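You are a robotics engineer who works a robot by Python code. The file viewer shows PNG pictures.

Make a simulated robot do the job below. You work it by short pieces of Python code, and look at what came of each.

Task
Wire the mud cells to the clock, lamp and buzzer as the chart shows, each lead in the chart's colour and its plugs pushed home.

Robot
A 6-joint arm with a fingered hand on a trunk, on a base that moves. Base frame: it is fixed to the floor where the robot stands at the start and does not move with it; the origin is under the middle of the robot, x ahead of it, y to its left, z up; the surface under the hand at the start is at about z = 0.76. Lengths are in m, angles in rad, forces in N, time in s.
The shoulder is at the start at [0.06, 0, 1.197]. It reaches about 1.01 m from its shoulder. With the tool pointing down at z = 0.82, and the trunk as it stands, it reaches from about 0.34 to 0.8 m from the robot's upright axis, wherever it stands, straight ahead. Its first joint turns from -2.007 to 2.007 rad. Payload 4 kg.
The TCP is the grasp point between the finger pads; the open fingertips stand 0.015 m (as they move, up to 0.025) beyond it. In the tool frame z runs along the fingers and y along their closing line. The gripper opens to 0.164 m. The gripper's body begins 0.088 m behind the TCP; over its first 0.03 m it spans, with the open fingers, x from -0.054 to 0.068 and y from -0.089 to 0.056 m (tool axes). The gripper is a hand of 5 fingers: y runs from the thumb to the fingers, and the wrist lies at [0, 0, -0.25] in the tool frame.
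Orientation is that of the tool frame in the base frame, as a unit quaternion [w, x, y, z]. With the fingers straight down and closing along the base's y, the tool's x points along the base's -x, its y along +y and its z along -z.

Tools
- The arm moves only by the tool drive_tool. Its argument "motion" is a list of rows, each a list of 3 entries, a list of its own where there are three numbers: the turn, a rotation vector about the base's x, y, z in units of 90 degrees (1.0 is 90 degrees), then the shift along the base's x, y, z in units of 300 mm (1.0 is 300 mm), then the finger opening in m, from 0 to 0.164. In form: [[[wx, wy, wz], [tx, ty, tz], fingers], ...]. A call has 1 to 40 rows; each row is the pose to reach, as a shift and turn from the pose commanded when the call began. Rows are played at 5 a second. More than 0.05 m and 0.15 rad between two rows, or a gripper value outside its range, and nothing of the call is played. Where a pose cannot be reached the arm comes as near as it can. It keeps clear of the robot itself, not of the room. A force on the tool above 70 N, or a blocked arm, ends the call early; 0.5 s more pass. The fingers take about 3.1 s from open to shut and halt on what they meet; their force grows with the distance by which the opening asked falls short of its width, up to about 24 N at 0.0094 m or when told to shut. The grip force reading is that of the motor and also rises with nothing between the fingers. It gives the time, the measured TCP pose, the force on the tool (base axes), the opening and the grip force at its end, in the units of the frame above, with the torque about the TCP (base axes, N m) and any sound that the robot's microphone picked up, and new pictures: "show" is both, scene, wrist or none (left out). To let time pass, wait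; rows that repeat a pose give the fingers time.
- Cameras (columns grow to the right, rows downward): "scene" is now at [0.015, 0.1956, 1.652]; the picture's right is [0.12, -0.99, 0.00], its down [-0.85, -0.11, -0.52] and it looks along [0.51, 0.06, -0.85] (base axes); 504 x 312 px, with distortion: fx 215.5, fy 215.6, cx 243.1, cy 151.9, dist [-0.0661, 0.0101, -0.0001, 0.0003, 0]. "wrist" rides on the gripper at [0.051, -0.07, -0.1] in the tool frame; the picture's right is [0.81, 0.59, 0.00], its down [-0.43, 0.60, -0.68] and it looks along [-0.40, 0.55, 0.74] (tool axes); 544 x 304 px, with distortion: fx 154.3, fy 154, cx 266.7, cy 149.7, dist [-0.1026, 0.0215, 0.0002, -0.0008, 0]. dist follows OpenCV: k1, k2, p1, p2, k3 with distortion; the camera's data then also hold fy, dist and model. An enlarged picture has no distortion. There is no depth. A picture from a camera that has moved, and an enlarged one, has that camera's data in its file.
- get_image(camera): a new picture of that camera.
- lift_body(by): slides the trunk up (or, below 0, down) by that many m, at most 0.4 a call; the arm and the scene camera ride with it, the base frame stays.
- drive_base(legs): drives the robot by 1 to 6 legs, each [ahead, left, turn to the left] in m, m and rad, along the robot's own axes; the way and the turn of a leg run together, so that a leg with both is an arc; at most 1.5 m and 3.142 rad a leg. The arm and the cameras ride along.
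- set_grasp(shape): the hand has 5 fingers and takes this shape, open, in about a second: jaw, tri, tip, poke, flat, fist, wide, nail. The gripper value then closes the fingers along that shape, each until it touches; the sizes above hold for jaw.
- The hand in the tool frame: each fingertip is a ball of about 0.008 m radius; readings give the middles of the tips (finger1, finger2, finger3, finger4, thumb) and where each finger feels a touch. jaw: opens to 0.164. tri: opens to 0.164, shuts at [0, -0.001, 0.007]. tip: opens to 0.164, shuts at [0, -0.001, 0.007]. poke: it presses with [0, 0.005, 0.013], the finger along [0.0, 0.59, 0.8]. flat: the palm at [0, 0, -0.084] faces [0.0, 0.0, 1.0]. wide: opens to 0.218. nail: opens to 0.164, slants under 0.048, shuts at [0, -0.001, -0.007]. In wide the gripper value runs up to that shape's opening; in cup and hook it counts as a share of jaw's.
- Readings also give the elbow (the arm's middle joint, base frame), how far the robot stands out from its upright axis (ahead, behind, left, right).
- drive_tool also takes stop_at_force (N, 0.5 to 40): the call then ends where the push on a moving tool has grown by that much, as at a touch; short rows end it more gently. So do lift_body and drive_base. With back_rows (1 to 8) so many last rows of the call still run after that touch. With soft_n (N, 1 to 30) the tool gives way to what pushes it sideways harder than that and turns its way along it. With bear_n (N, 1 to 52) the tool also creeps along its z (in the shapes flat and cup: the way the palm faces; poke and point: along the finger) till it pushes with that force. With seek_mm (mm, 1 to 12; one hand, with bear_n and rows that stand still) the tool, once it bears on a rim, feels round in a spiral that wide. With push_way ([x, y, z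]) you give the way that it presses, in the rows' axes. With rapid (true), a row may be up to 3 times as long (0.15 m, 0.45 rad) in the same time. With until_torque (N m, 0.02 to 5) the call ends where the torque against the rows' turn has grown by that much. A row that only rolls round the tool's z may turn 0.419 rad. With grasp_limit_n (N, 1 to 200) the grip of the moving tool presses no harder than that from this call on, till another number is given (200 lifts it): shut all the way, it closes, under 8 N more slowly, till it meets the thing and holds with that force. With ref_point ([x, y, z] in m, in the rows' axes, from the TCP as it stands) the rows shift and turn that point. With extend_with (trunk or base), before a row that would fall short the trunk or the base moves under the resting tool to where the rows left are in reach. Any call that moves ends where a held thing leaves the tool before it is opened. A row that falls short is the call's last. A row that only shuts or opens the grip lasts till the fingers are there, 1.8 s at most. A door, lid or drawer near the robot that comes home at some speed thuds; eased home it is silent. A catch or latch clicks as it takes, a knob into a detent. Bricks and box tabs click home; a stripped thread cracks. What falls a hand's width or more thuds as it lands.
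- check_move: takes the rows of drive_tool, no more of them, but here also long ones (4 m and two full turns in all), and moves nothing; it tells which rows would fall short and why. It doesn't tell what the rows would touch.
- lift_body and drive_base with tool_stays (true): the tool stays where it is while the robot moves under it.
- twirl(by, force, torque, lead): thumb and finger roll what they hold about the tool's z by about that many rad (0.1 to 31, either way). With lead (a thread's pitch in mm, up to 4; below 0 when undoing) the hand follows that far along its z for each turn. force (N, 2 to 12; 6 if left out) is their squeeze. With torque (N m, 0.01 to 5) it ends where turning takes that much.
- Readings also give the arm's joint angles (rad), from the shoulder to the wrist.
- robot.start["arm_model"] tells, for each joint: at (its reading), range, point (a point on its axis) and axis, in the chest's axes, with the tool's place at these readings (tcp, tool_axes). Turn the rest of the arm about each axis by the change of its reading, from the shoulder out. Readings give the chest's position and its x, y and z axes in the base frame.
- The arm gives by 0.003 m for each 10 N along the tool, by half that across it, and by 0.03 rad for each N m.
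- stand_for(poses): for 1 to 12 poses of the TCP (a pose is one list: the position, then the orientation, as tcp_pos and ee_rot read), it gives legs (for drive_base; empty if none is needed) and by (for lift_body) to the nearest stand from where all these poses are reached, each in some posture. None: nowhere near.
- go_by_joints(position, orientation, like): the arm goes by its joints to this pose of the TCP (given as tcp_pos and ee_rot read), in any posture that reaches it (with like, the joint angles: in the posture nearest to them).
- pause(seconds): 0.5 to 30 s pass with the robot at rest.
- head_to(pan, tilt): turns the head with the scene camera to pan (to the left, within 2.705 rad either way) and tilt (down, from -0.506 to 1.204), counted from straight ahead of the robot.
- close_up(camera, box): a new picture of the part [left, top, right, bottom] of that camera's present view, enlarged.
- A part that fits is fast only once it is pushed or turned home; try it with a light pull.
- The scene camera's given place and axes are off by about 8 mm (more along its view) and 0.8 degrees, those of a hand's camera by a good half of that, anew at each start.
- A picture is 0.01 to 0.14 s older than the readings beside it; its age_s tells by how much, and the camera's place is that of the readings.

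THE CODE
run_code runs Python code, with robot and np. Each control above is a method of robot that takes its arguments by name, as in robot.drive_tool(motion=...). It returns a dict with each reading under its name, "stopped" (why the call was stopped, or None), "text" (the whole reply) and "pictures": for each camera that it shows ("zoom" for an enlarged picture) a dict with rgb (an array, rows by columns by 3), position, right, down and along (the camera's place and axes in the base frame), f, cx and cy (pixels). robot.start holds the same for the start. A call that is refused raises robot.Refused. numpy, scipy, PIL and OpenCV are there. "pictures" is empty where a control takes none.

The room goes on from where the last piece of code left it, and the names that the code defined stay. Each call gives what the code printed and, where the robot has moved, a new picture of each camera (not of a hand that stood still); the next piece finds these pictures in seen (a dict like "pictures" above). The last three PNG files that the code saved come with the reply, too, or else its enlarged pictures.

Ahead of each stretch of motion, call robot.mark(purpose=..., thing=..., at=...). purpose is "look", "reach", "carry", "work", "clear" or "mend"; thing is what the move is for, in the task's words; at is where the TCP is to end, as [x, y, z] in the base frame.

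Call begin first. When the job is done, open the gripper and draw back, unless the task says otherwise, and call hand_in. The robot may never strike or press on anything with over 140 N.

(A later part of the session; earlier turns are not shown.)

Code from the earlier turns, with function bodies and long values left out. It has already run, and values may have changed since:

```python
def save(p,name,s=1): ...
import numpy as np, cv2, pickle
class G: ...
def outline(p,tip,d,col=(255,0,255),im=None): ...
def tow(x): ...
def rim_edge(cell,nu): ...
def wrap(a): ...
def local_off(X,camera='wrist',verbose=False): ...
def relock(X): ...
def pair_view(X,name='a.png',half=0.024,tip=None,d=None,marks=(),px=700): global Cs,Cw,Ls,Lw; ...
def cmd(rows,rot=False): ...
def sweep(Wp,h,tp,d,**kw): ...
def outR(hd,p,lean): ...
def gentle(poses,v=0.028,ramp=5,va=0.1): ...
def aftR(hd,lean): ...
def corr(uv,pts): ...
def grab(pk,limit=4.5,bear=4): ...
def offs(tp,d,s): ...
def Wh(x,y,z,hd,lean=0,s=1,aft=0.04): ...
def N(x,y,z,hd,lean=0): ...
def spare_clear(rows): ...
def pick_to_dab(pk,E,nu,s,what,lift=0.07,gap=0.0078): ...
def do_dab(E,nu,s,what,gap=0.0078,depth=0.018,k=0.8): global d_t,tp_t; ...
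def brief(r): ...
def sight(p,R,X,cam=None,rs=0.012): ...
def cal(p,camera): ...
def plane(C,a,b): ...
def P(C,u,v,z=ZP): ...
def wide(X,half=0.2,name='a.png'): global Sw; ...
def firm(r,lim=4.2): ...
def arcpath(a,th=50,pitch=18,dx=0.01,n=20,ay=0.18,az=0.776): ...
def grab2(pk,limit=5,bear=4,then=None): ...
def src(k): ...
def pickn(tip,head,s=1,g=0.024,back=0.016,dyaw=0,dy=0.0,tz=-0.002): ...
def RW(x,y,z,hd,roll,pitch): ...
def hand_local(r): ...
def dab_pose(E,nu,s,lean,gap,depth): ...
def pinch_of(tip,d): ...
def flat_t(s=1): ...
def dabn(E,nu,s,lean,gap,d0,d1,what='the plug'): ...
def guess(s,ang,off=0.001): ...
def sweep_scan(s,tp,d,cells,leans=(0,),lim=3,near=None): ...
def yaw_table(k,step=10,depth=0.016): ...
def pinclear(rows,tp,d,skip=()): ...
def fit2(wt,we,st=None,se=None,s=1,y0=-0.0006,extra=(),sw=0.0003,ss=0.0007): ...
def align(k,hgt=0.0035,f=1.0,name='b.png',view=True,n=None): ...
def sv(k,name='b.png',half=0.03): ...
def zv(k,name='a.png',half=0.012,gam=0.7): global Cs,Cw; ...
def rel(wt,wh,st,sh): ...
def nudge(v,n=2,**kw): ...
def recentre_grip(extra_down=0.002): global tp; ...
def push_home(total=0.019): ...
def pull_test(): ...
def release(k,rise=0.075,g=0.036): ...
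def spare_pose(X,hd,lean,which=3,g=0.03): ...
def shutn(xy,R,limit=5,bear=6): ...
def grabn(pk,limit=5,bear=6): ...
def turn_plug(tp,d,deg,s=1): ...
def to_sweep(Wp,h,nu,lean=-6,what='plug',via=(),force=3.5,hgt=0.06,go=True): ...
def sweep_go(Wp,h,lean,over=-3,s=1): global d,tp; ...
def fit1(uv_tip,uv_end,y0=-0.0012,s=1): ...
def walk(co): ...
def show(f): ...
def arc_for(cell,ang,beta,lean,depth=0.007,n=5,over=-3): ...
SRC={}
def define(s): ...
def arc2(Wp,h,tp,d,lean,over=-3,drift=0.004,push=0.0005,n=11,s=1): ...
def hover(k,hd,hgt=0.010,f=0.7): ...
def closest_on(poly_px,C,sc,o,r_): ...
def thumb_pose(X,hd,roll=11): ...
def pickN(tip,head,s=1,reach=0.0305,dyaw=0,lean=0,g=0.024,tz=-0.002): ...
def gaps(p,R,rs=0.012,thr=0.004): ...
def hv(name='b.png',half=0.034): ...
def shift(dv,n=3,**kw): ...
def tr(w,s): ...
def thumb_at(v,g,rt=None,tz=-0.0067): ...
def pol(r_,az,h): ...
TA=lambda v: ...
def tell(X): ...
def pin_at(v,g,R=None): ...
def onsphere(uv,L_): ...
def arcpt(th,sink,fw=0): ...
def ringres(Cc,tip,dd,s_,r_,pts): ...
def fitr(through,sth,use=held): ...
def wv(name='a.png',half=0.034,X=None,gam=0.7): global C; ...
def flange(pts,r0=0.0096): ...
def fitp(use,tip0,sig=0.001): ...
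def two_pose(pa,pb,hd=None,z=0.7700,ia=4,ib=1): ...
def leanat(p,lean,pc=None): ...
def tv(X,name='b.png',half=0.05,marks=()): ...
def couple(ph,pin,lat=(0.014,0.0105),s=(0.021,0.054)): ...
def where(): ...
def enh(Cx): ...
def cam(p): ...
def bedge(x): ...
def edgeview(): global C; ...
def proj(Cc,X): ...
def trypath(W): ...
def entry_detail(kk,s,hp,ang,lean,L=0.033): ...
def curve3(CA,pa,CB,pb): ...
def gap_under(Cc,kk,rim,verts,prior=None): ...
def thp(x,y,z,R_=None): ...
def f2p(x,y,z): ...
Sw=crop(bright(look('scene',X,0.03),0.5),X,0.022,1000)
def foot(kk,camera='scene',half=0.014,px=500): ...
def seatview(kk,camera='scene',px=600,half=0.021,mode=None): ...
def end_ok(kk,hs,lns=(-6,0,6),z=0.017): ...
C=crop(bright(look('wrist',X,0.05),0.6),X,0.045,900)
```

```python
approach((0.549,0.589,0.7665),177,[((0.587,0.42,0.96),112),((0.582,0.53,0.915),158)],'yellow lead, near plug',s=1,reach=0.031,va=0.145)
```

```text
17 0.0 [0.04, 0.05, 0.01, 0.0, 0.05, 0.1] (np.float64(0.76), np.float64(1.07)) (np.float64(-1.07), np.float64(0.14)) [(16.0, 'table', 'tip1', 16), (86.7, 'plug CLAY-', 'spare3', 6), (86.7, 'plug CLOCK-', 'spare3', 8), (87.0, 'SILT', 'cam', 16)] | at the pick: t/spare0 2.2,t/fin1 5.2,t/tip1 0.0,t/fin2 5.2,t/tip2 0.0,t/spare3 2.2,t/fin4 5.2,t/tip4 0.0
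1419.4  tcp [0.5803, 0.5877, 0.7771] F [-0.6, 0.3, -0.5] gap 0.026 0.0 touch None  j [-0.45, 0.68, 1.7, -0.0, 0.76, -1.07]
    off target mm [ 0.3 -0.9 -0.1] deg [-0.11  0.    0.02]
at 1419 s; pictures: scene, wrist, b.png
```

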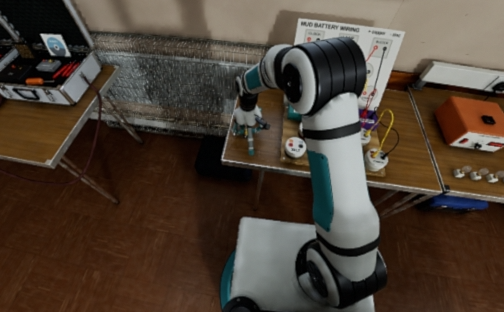

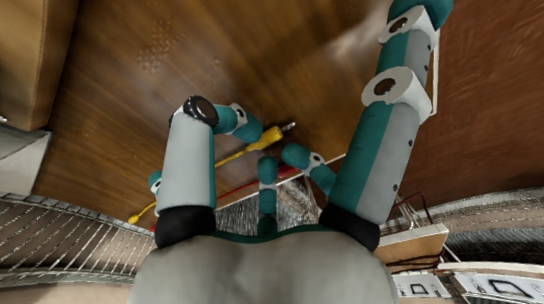

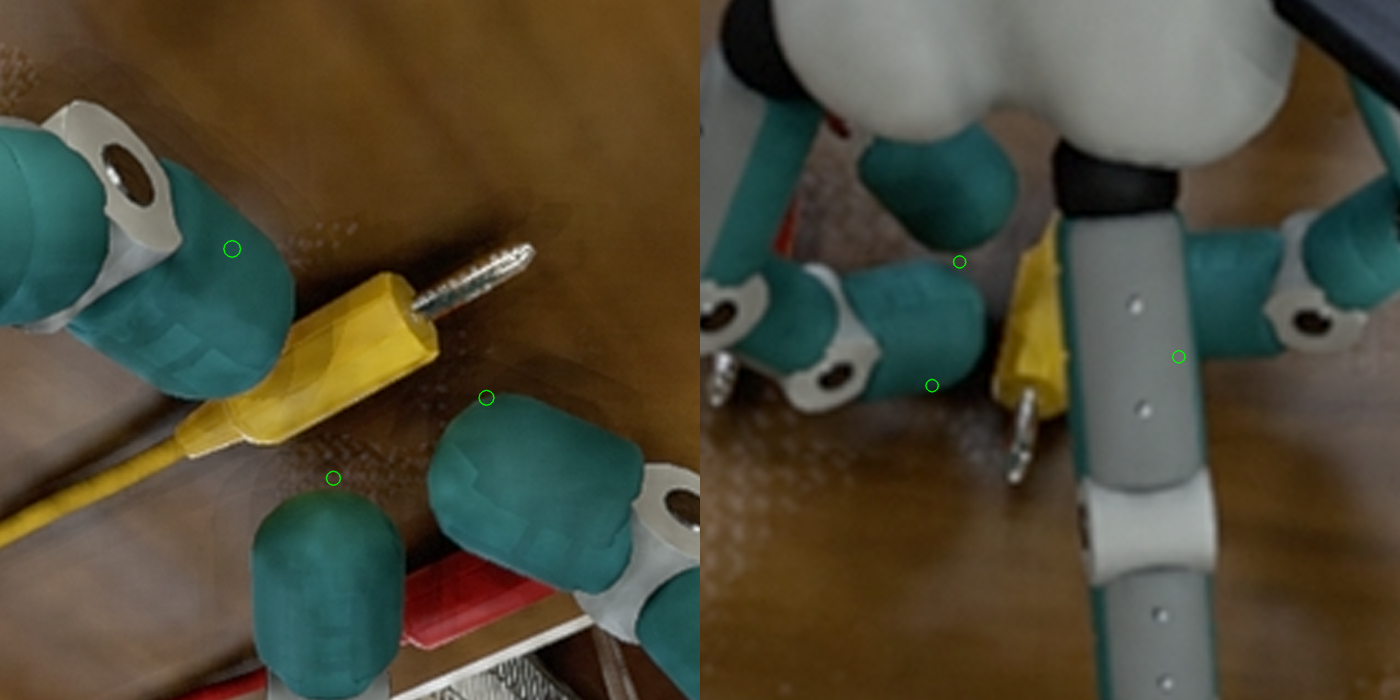

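```python
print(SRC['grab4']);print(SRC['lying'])
take((535,249),(180,444),reach=0.031); wv('a.png')
```

```text
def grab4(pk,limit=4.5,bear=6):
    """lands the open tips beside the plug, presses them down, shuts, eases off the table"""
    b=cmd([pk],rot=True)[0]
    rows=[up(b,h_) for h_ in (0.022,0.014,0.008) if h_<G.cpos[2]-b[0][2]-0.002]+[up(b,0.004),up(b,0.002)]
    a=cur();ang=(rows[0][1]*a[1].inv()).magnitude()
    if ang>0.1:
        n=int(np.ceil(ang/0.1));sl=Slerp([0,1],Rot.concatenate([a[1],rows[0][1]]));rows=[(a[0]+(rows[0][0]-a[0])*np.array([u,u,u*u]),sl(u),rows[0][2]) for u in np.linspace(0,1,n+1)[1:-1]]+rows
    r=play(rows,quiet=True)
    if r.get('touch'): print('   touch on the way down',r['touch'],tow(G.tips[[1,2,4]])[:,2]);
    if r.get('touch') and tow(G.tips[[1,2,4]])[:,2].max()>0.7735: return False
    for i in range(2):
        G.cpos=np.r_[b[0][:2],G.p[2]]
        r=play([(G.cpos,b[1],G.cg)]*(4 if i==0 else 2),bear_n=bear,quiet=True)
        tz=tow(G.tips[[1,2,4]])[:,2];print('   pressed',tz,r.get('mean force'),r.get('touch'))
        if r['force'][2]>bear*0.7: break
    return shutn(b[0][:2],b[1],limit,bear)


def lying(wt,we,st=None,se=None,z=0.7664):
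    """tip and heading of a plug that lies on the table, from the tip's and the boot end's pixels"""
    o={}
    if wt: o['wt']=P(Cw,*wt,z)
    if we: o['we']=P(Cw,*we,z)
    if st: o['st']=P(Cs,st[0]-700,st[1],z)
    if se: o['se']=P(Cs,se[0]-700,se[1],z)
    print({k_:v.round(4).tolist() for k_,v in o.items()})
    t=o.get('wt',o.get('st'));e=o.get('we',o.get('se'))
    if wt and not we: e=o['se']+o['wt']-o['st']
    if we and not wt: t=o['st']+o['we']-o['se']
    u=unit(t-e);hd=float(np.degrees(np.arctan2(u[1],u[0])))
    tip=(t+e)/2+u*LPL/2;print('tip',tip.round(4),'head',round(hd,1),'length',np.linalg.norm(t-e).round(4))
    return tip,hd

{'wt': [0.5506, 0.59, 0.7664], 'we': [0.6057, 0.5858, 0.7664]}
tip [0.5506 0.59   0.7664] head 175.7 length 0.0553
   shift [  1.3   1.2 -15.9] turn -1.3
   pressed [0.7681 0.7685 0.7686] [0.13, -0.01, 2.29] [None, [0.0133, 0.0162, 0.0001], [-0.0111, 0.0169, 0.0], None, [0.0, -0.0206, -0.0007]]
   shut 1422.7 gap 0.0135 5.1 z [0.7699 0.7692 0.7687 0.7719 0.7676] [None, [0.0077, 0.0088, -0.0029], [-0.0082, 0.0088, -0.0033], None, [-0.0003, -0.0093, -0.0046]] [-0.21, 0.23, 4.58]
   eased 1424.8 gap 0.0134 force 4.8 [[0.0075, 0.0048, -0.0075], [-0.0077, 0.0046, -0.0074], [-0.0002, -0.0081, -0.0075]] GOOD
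at 1425 s; pictures: scene, wrist, a.png
```

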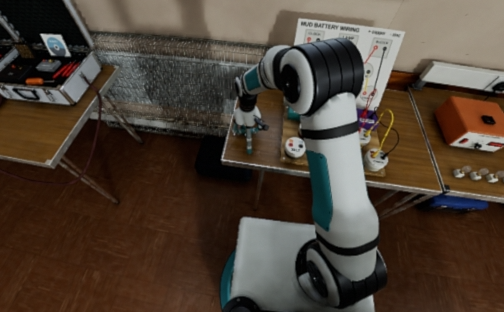

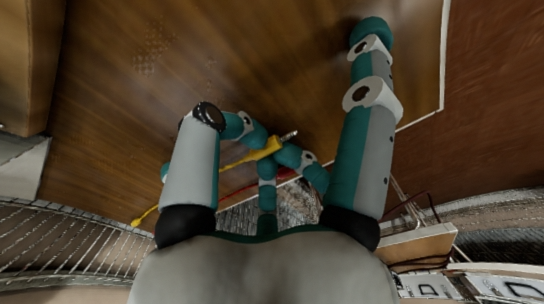

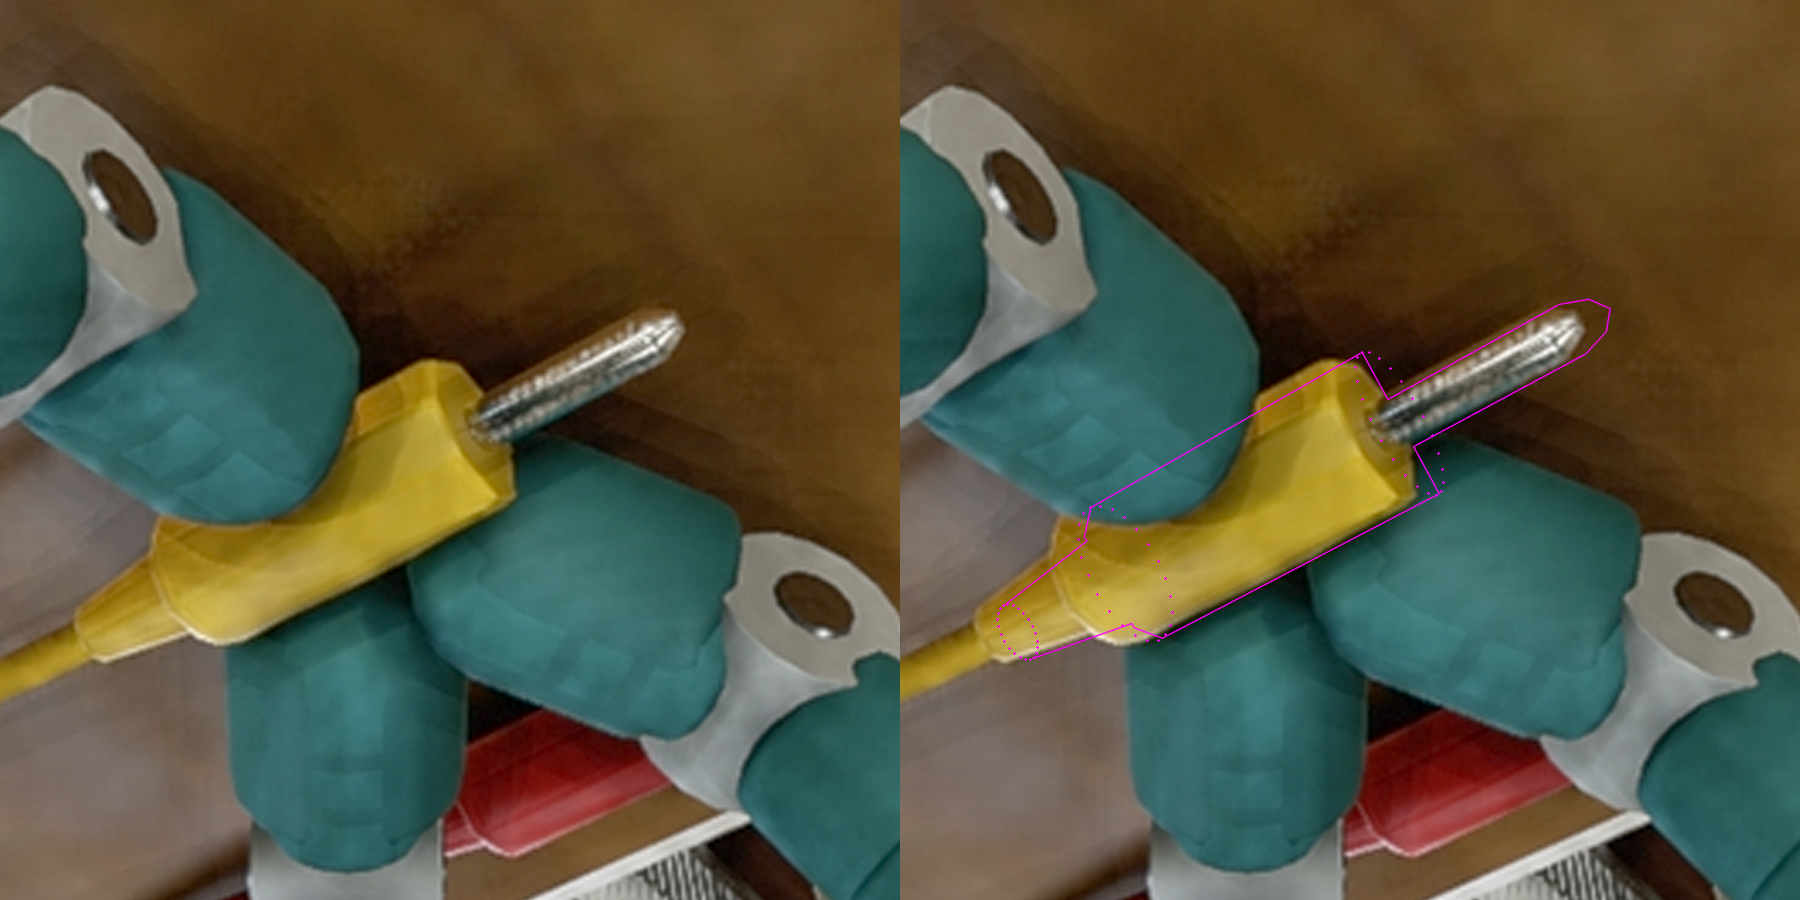

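```python
tp,d=fitw2((681,325),(88,638))
to_rim('SILT',160,[((0.56,0.565,0.83),175,4),((0.50,0.48,0.875),172,14)],'yellow plug',lean=20,dH=11,A=0.0215,ang=47)
```

```text
tip [ 0.0297 -0.0015 -0.0053] len 0.0565 down -1.6 side -0.1 pinch [ 0.0001 -0.0015 -0.0045] to tip 0.0296 offs 3.8
   scaled 0.979 [ 0.0302 -0.0031 -0.0075]
13 0.0 [0.03, 0.08, 0.09, 0.15, 0.08, 0.14] (np.float64(0.16), np.float64(0.77)) (np.float64(-1.05), np.float64(-0.22)) [(8.3, 'SILT', 'tip2', 11), (32.3, 'table', 'spare0', 0), (33.8, 'CLAY', 'spare3', 11), (39.2, 'board', 'tip1', 11)] (23.2, 'SILT', 11) | dab: SILT/fin2 0.1,SILT/tip2 -1.0,SILT/spare3 1.7,SILT/tip4 2.7
1428.4  tcp [0.4453, 0.4086, 0.8145] F [0.3, 0.2, -0.3] gap 0.0134 4.6 touch [None, [0.0077, 0.0044, -0.008], [-0.0081, 0.0042, -0.0081], None, [-0.0002, -0.0074, -0.0082]]  j [-0.26, 0.1, 2.56, -0.73, 0.21, -0.46]
    off target mm [-0.8 -0.6 -0.8] deg [-0.17  0.14  0.12]
at 1428 s; pictures: scene, wrist, b.png
```

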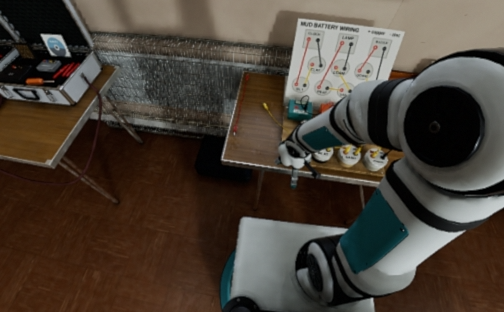

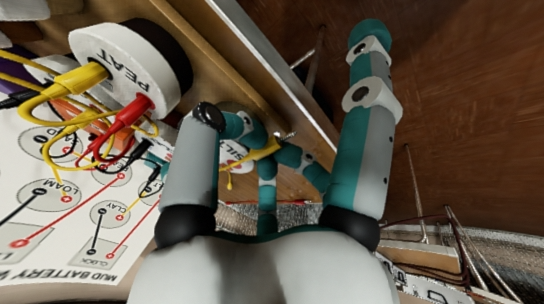

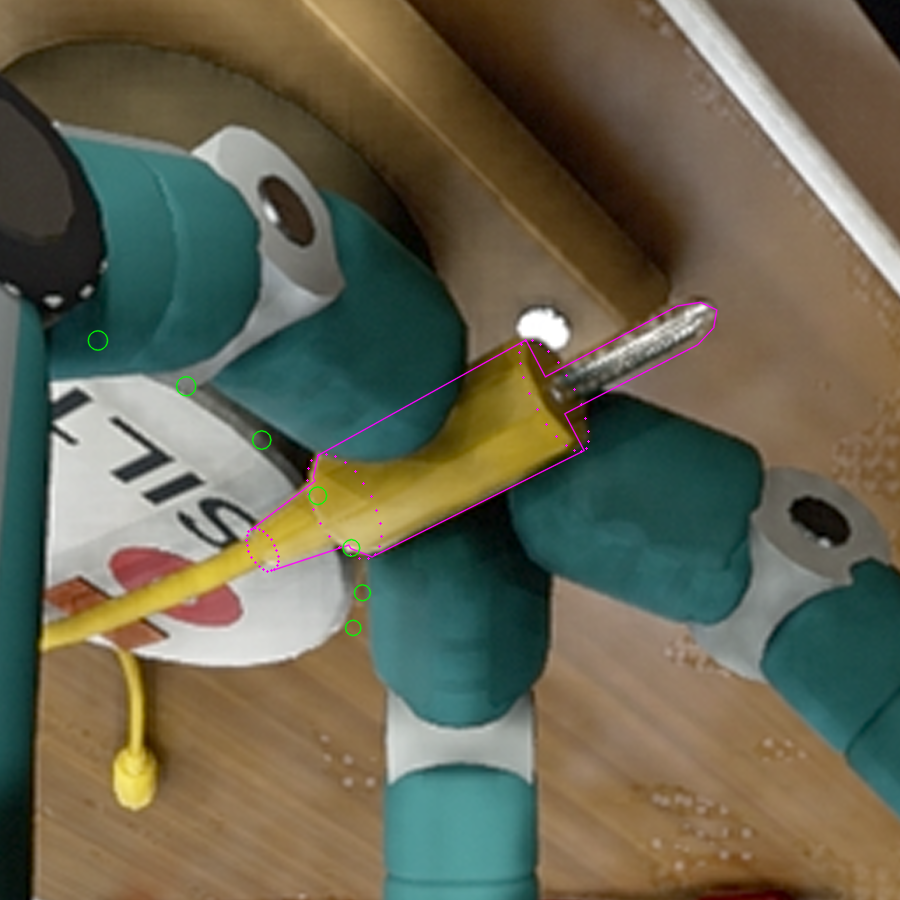

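```python
dab_now(A=0.0205,inward=0.001,ang=47)
```

```text
SILT/fin2 -0.8,SILT/tip2 -2.1,SILT/spare3 2.5,SILT/tip4 1.4
1430.6  tcp [0.4581, 0.4084, 0.7958] F [-1.1, 0.5, 0.8] gap 0.0117 3.1 touch [None, [0.0056, 0.0039, -0.0061], [-0.0104, 0.0078, -0.0077], None, [0.0009, -0.0072, -0.0086]]  j [-0.25, 0.19, 2.53, -0.94, 0.17, -0.26]
    off target mm [0.8 0.3 0.6] deg [-0.34  0.29  0.23]
at 1431 s; pictures: scene, wrist, b.png
```

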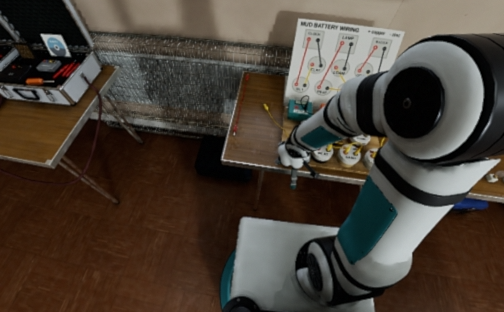

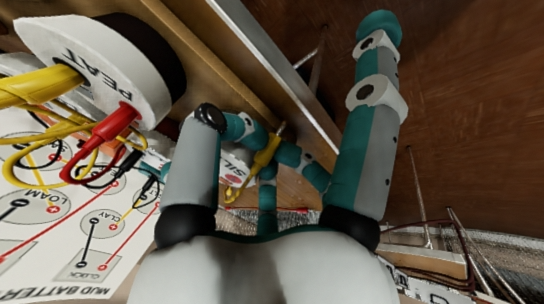

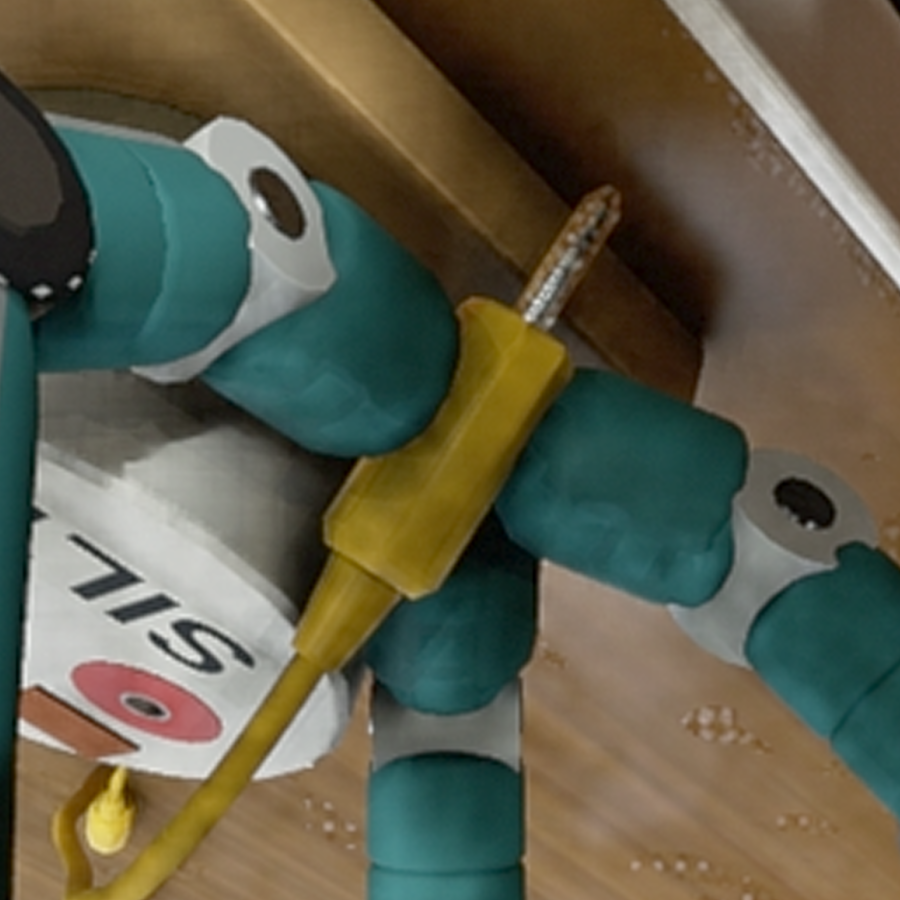

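```python
tp,d=fitw2((611,187),(315,662))
print(np.degrees(np.arctan2(d[2],d[0])),np.degrees(np.arcsin(d[1])),pinch_of(tp,d),G.tips[[1,2,4]])
k='CLAY+'
pose_scan((14,18,22,26),(80,85,90,95,100))
```

```text
tip [ 0.0232 -0.0033  0.0169] len 0.0577 down 48.4 side -2.5 pinch [ 0.0003 -0.0018 -0.009 ] to tip 0.0346 offs -0.8
   scaled 0.958 [ 0.0244 -0.0062  0.0118]
48.43463073512616 -2.532330632653159 [ 0.0034 -0.0048 -0.0119] [[ 0.008   0.0097 -0.0078]
 [-0.0079  0.0116 -0.0085]
 [-0.0003 -0.0132 -0.0082]]
lean 14 slant 62 80(h74): -2 pCLAY-/tip2, up 9 pCLAY-/tip2, see 4 | 85(h79): 0 pCLAY-/tip2, up 11 pCLAY-/tip2, see 8 | 90(h84): 3 pCLAY-/tip2, up 12 CLAY/tip1, see 12 | 95(h89): 4 pCLAY-/tip4, up 8 pLOAM+/spare3, see 16 | 100(h94): -1 pLOAM+/spare3, up -1 pLOAM+/spare3, see 9
lean 18 slant 66 80(h73): -1 pCLAY-/tip2, up 9 pCLAY-/tip2, see -1 | 85(h78): 1 pCLAY-/tip2, up 11 pCLAY-/tip2, see 4 | 90(h83): 4 pCLAY-/tip2, up 12 CLAY/tip1, see 7 | 95(h88): 6 pCLAY-/tip4, up 10 pLOAM+/spare3, see 11 | 100(h93): 1 pLOAM+/spare3, up 1 pLOAM+/spare3, see 15
lean 22 slant 70 80(h72): 0 pCLAY-/tip2, up 9 pCLAY-/tip2, see -5 | 85(h77): 2 pCLAY-/tip2, up 11 pCLAY-/tip2, see -1 | 90(h82): 5 pCLAY-/tip2, up 12 CLAY/tip1, see 3 | 95(h87): 7 pCLAY-/tip2, up 12 CLAY/tip1, see 6 | 100(h92): 6 pLOAM+/spare3, up 6 pLOAM+/spare3, see 10
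lean 26 slant 74 80(h70): 2 pCLAY-/tip2, up 8 pCLAY-/tip2, see -8 | 85(h75): 4 pCLAY-/tip2, up 10 pCLAY-/tip2, see -6 | 90(h80): 6 pCLAY-/tip2, up 12 CLAY/fin1, see -2 | 95(h85): 8 pCLAY-/tip2, up 12 CLAY/tip1, see 1 | 100(h90): 10 pCLAY-/tip4, up 12 CLAY/tip1, see 4
at 1431 s; pictures: b.png
```

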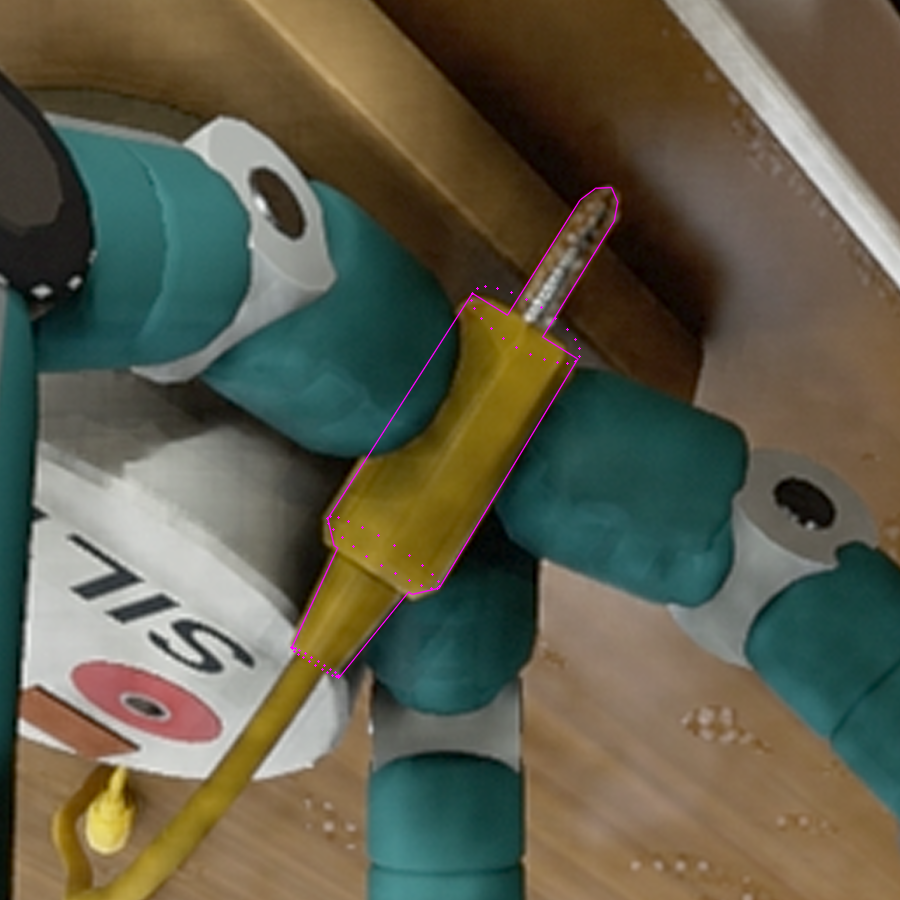

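```python
t2,d2=fitR({'bot':[(460,305),(574,367)],'sh':[(324,527),(434,594)],'bb':[(331,549),(402,597)],'be':[(293,648),(337,676)]},pts=[(0,(611,187))])
save(outline(C,tow(t2),G.R.apply(d2)),'b.png')
```

```text
tip [ 0.0244 -0.0061  0.012 ] down 40.6 side -8.5 pinch [ 0.     -0.0013 -0.0089] reach 0.0324 offs -0.6 rms 1.42 tips [np.float64(0.0126), np.float64(0.0131), np.float64(0.0118)]
at 1431 s; pictures: b.png
```

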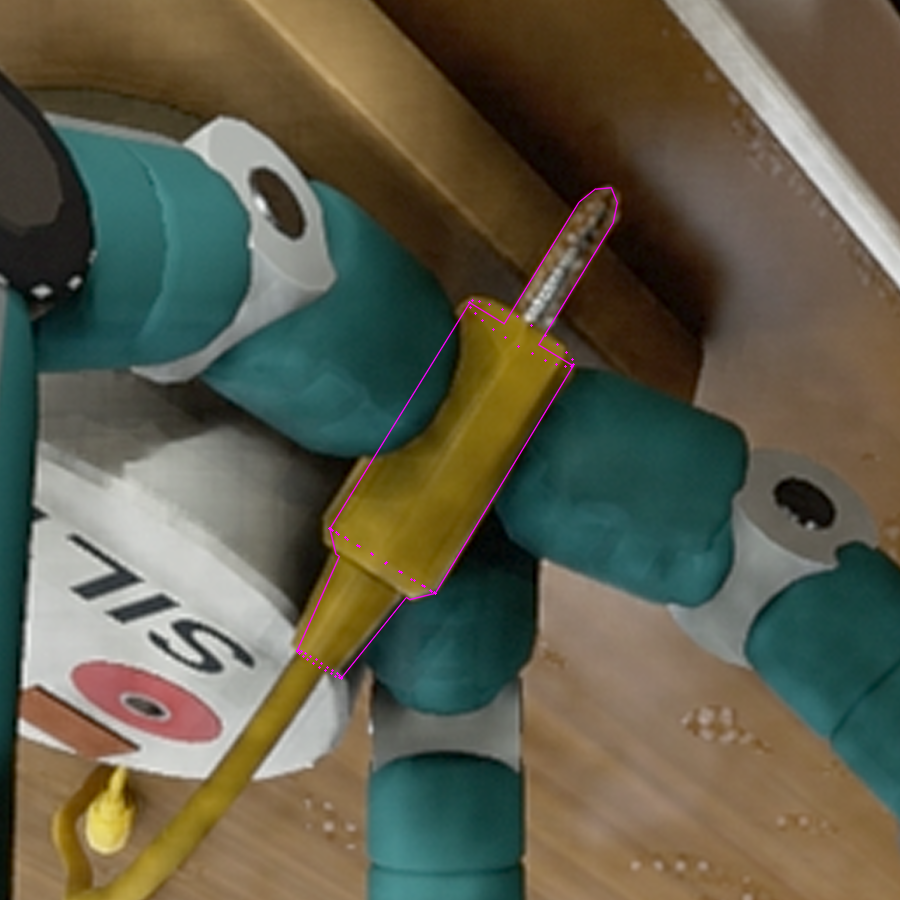

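```python
tp,d=t2,d2
pose_scan((18,22,26),(90,95,100,105,110))
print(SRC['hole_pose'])
wide(np.array([0.62,0.44,0.8]),0.16,'a.png')
```

```text
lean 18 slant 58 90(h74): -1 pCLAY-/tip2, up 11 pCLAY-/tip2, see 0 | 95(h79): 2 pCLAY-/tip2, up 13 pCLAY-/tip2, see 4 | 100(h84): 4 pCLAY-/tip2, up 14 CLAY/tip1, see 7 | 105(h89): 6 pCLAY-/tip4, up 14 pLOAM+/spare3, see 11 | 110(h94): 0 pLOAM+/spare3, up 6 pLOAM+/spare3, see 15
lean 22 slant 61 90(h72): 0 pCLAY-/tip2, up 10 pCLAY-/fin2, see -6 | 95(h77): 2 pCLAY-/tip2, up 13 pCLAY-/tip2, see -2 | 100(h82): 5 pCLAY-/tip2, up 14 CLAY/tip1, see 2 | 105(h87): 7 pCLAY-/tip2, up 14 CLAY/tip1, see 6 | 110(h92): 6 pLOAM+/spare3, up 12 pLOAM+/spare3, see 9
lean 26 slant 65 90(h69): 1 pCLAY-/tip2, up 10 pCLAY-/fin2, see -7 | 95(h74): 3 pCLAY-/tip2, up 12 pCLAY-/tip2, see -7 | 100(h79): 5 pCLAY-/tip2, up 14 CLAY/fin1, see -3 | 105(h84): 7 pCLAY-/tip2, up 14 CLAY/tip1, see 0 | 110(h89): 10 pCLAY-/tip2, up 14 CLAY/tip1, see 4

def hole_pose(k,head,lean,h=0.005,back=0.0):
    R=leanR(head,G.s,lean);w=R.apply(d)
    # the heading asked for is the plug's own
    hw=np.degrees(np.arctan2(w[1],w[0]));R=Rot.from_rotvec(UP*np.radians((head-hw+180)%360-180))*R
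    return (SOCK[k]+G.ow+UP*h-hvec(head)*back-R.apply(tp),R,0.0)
at 1431 s; pictures: a.png
```

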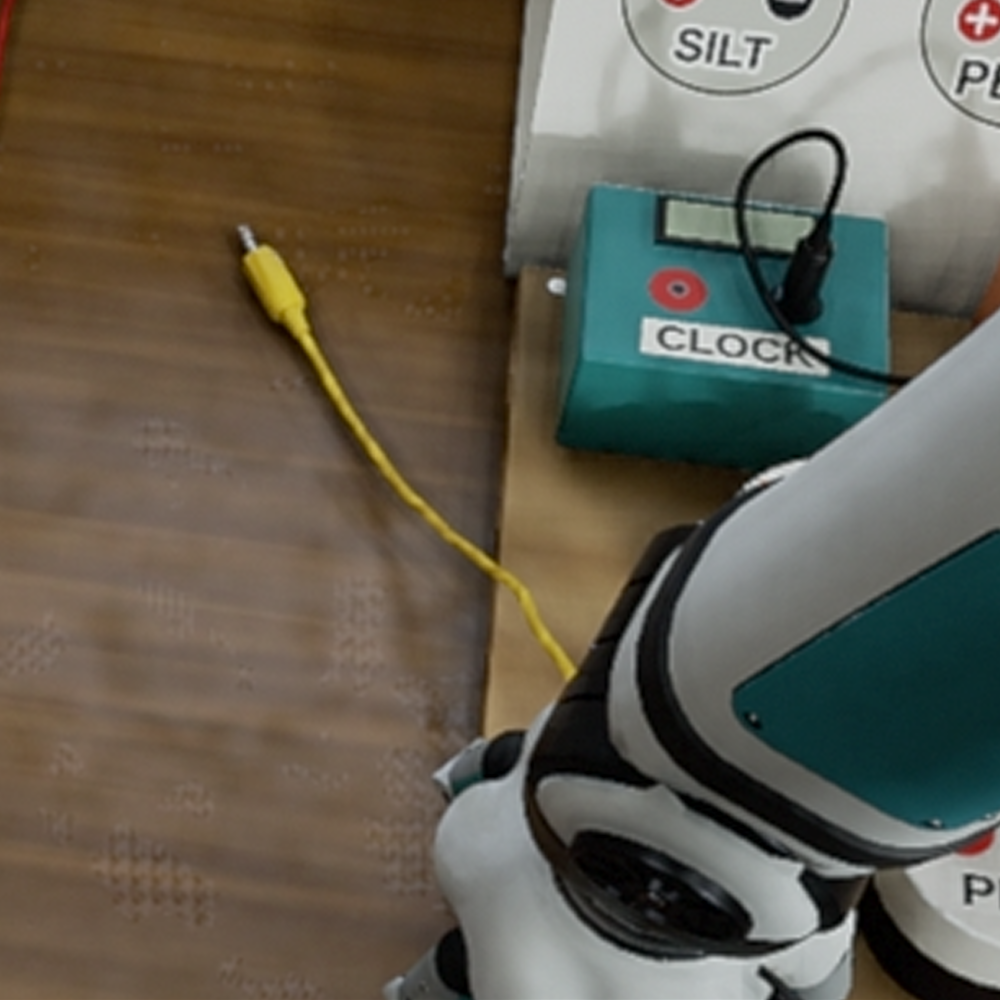

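```python
to_hole2(105,21,[((0.475,0.43,0.872),152,20),((0.54,0.42,0.885),116,21),((0.588,0.372,0.878),92,21)],'yellow plug to CLAY+',h=0.006,out=0.005,rise=0.045,last=((0,0.005,0.014),))
```

```text
19 0.0 [0.04, 0.06, 0.06, 0.2, 0.09, 0.2] (np.float64(0.17), np.float64(0.97)) (np.float64(-0.59), np.float64(0.48)) [(6.9, 'plug CLAY-', 'tip2', 15), (16.4, 'plug LOAM+', 'spare3', 15), (22.0, 'CLAY', 'tip1', 15), (31.0, 'plug LOAM-', 'spare3', 15)] (26.9, 'SILT', 0) | end:  [0.6008 0.3372 0.847 ]
1434.7  tcp [0.6016, 0.3365, 0.8466] F [0.5, -1.0, 0.0] gap 0.0098 2.8 touch [None, [0.0046, 0.0061, -0.0073], [-0.0048, 0.0062, -0.0103], None, [0.001, -0.0075, -0.0085]]  j [-0.15, 0.53, 1.79, -0.45, 0.94, 0.48]
    off target mm [ 0.8 -0.7 -0.4] deg [-0.11 -0.01  0.08]
at 1435 s; pictures: scene, wrist, a.png, b.png
```

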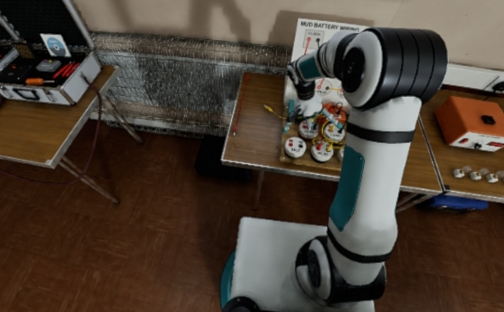

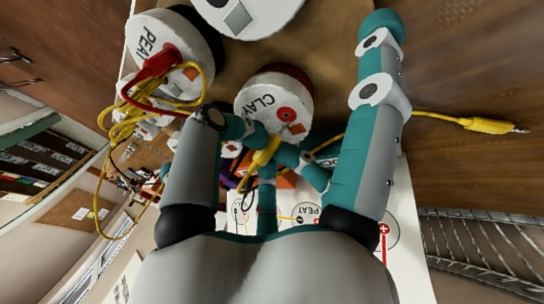

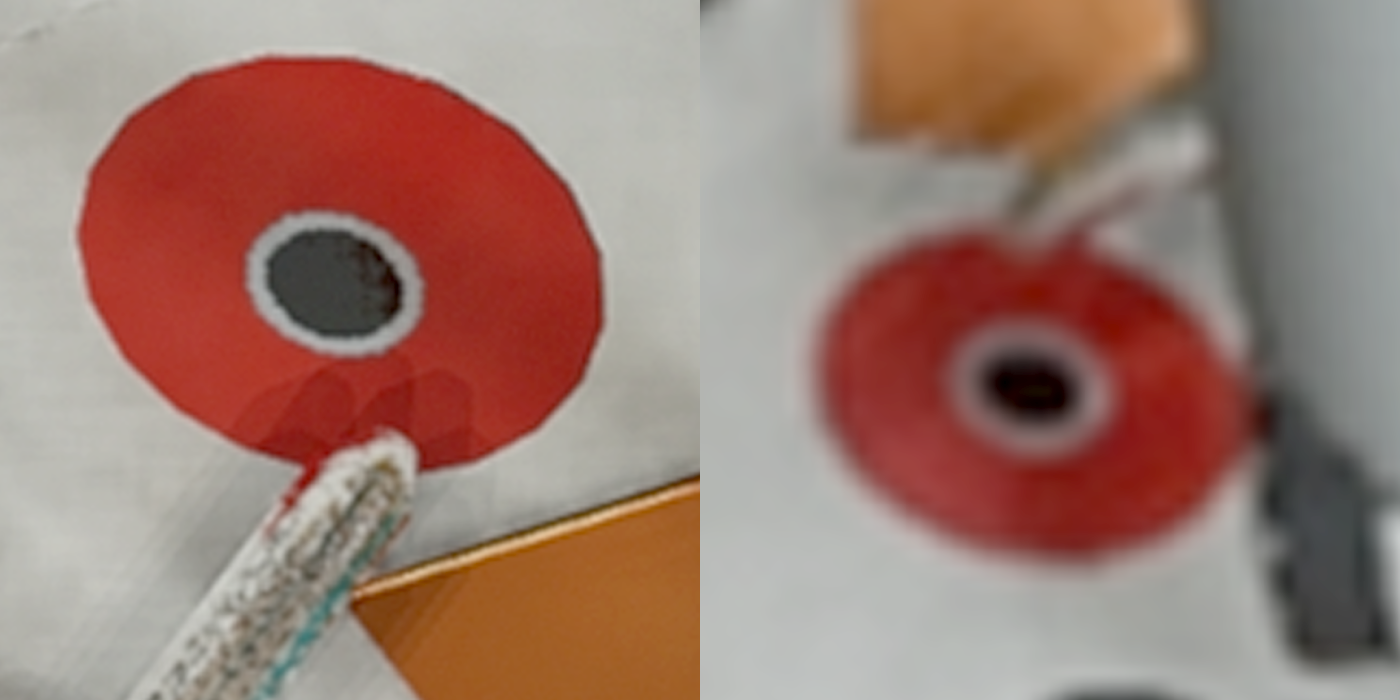

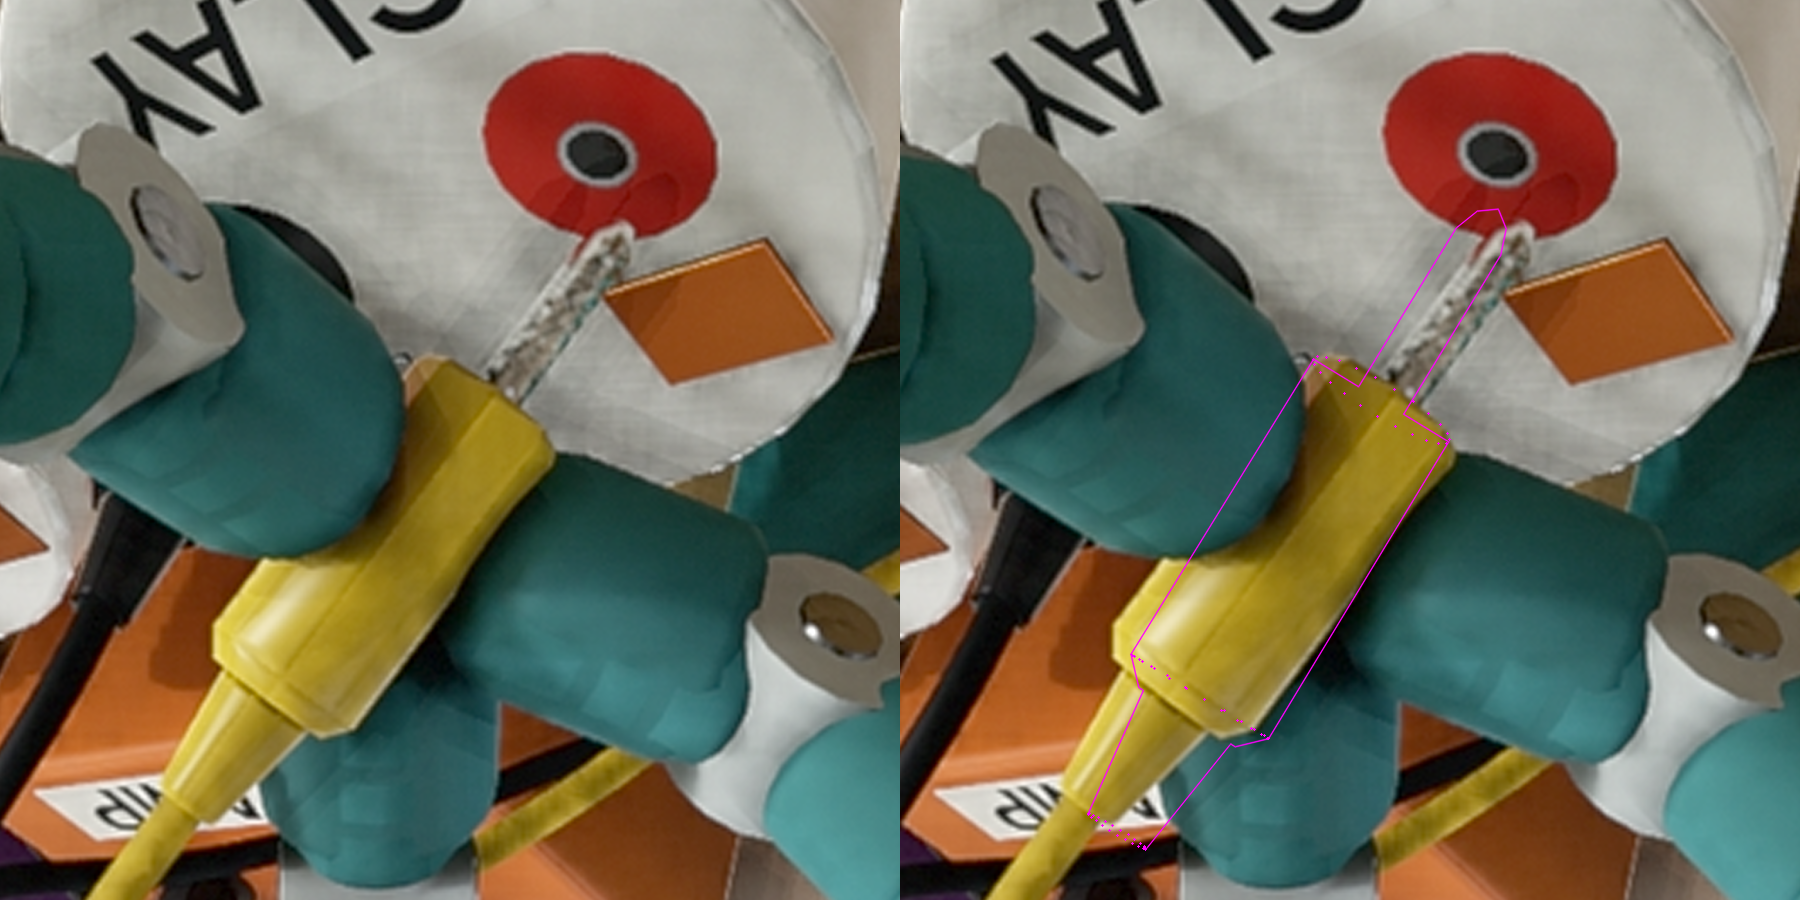

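```python
tp,d=fitR({'bot':[(420,358),(554,452)],'sh':[(214,636),(356,728)],'bb':[(229,675),(305,731)],'be':[(160,782),(212,822)]},pts=[(0,(627,227))])
save(outline(C,tow(tp),G.R.apply(d)),'b.png')
e=offset((402,440),(335,283),(1012,236),(1032,385))
print(G.R.apply(d))
```

```text
tip [ 0.0251 -0.0031  0.0123] down 39.6 side -2.8 pinch [-0.0001 -0.0015 -0.0086] reach 0.0328 offs -0.9 rms 1.62 tips [np.float64(0.013), np.float64(0.0127), np.float64(0.0108)]
   model on the ray [3.9 1.5 4.9] off the ray 0.3 slant 60.6
tip - hole mm [3.25 2.21 5.8 ] miss 0.01 model [ 3.8 -0.2  5. ]
   e [3.6 1.2 6.5]
[-0.0294  0.4903 -0.8711]
at 1435 s; pictures: b.png
```

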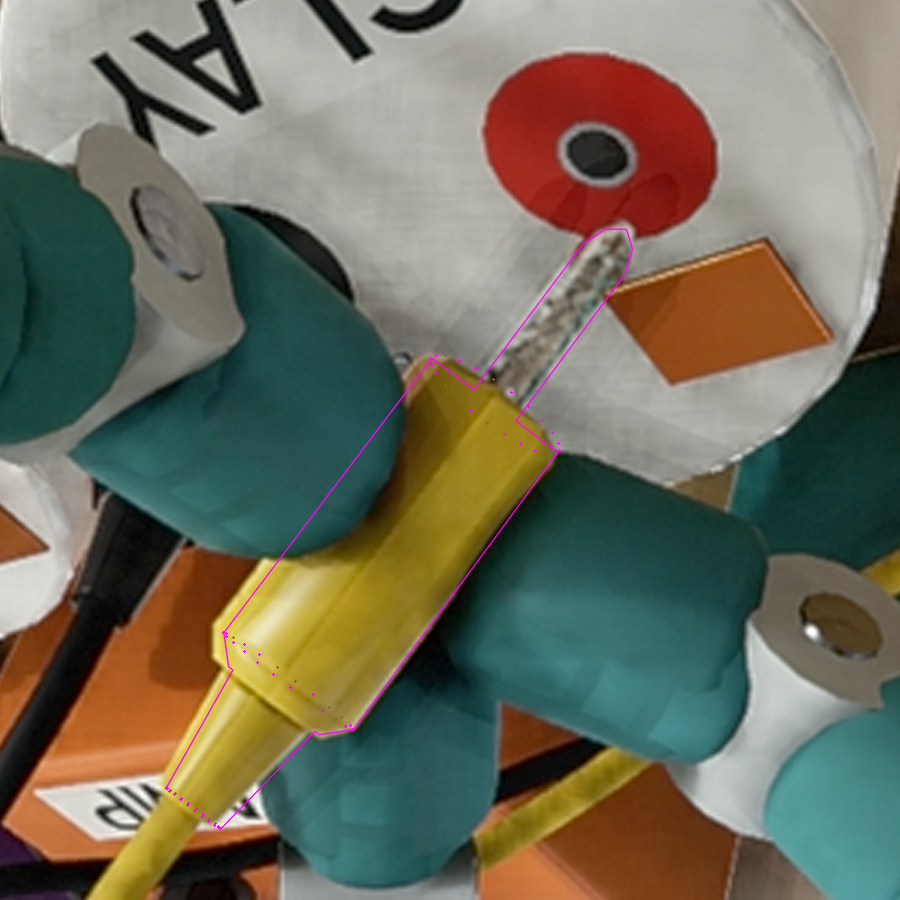

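```python
enter4(e,'yellow plug',more=2.0); wv('b.png')
```

```text
plug C/tip2 4.7,plug C/tip4 9.6 [-0.17, 0.55, 1.8, -0.49, 0.94, 0.54]
    [(4.0, 'plug CLAY-', 'tip2', 1), (14.2, 'CLAY', 'tip1', 4)]
1436.3  tcp [0.5976, 0.3359, 0.8403] F [-1.2, -0.9, 2.3] gap 0.0101 3.3 touch [None, [0.0038, 0.006, -0.0068], [-0.0043, 0.0063, -0.0097], None, [0.0004, -0.0083, -0.0077]]  j [-0.17, 0.54, 1.81, -0.5, 0.94, 0.54]
    off target mm [ 0.5 -1.5  0.8] deg [-0.11 -0.18  0.06]
    [0.13, -1.15, 1.5]
at 1436 s; pictures: scene, wrist, a.png, b.png
```

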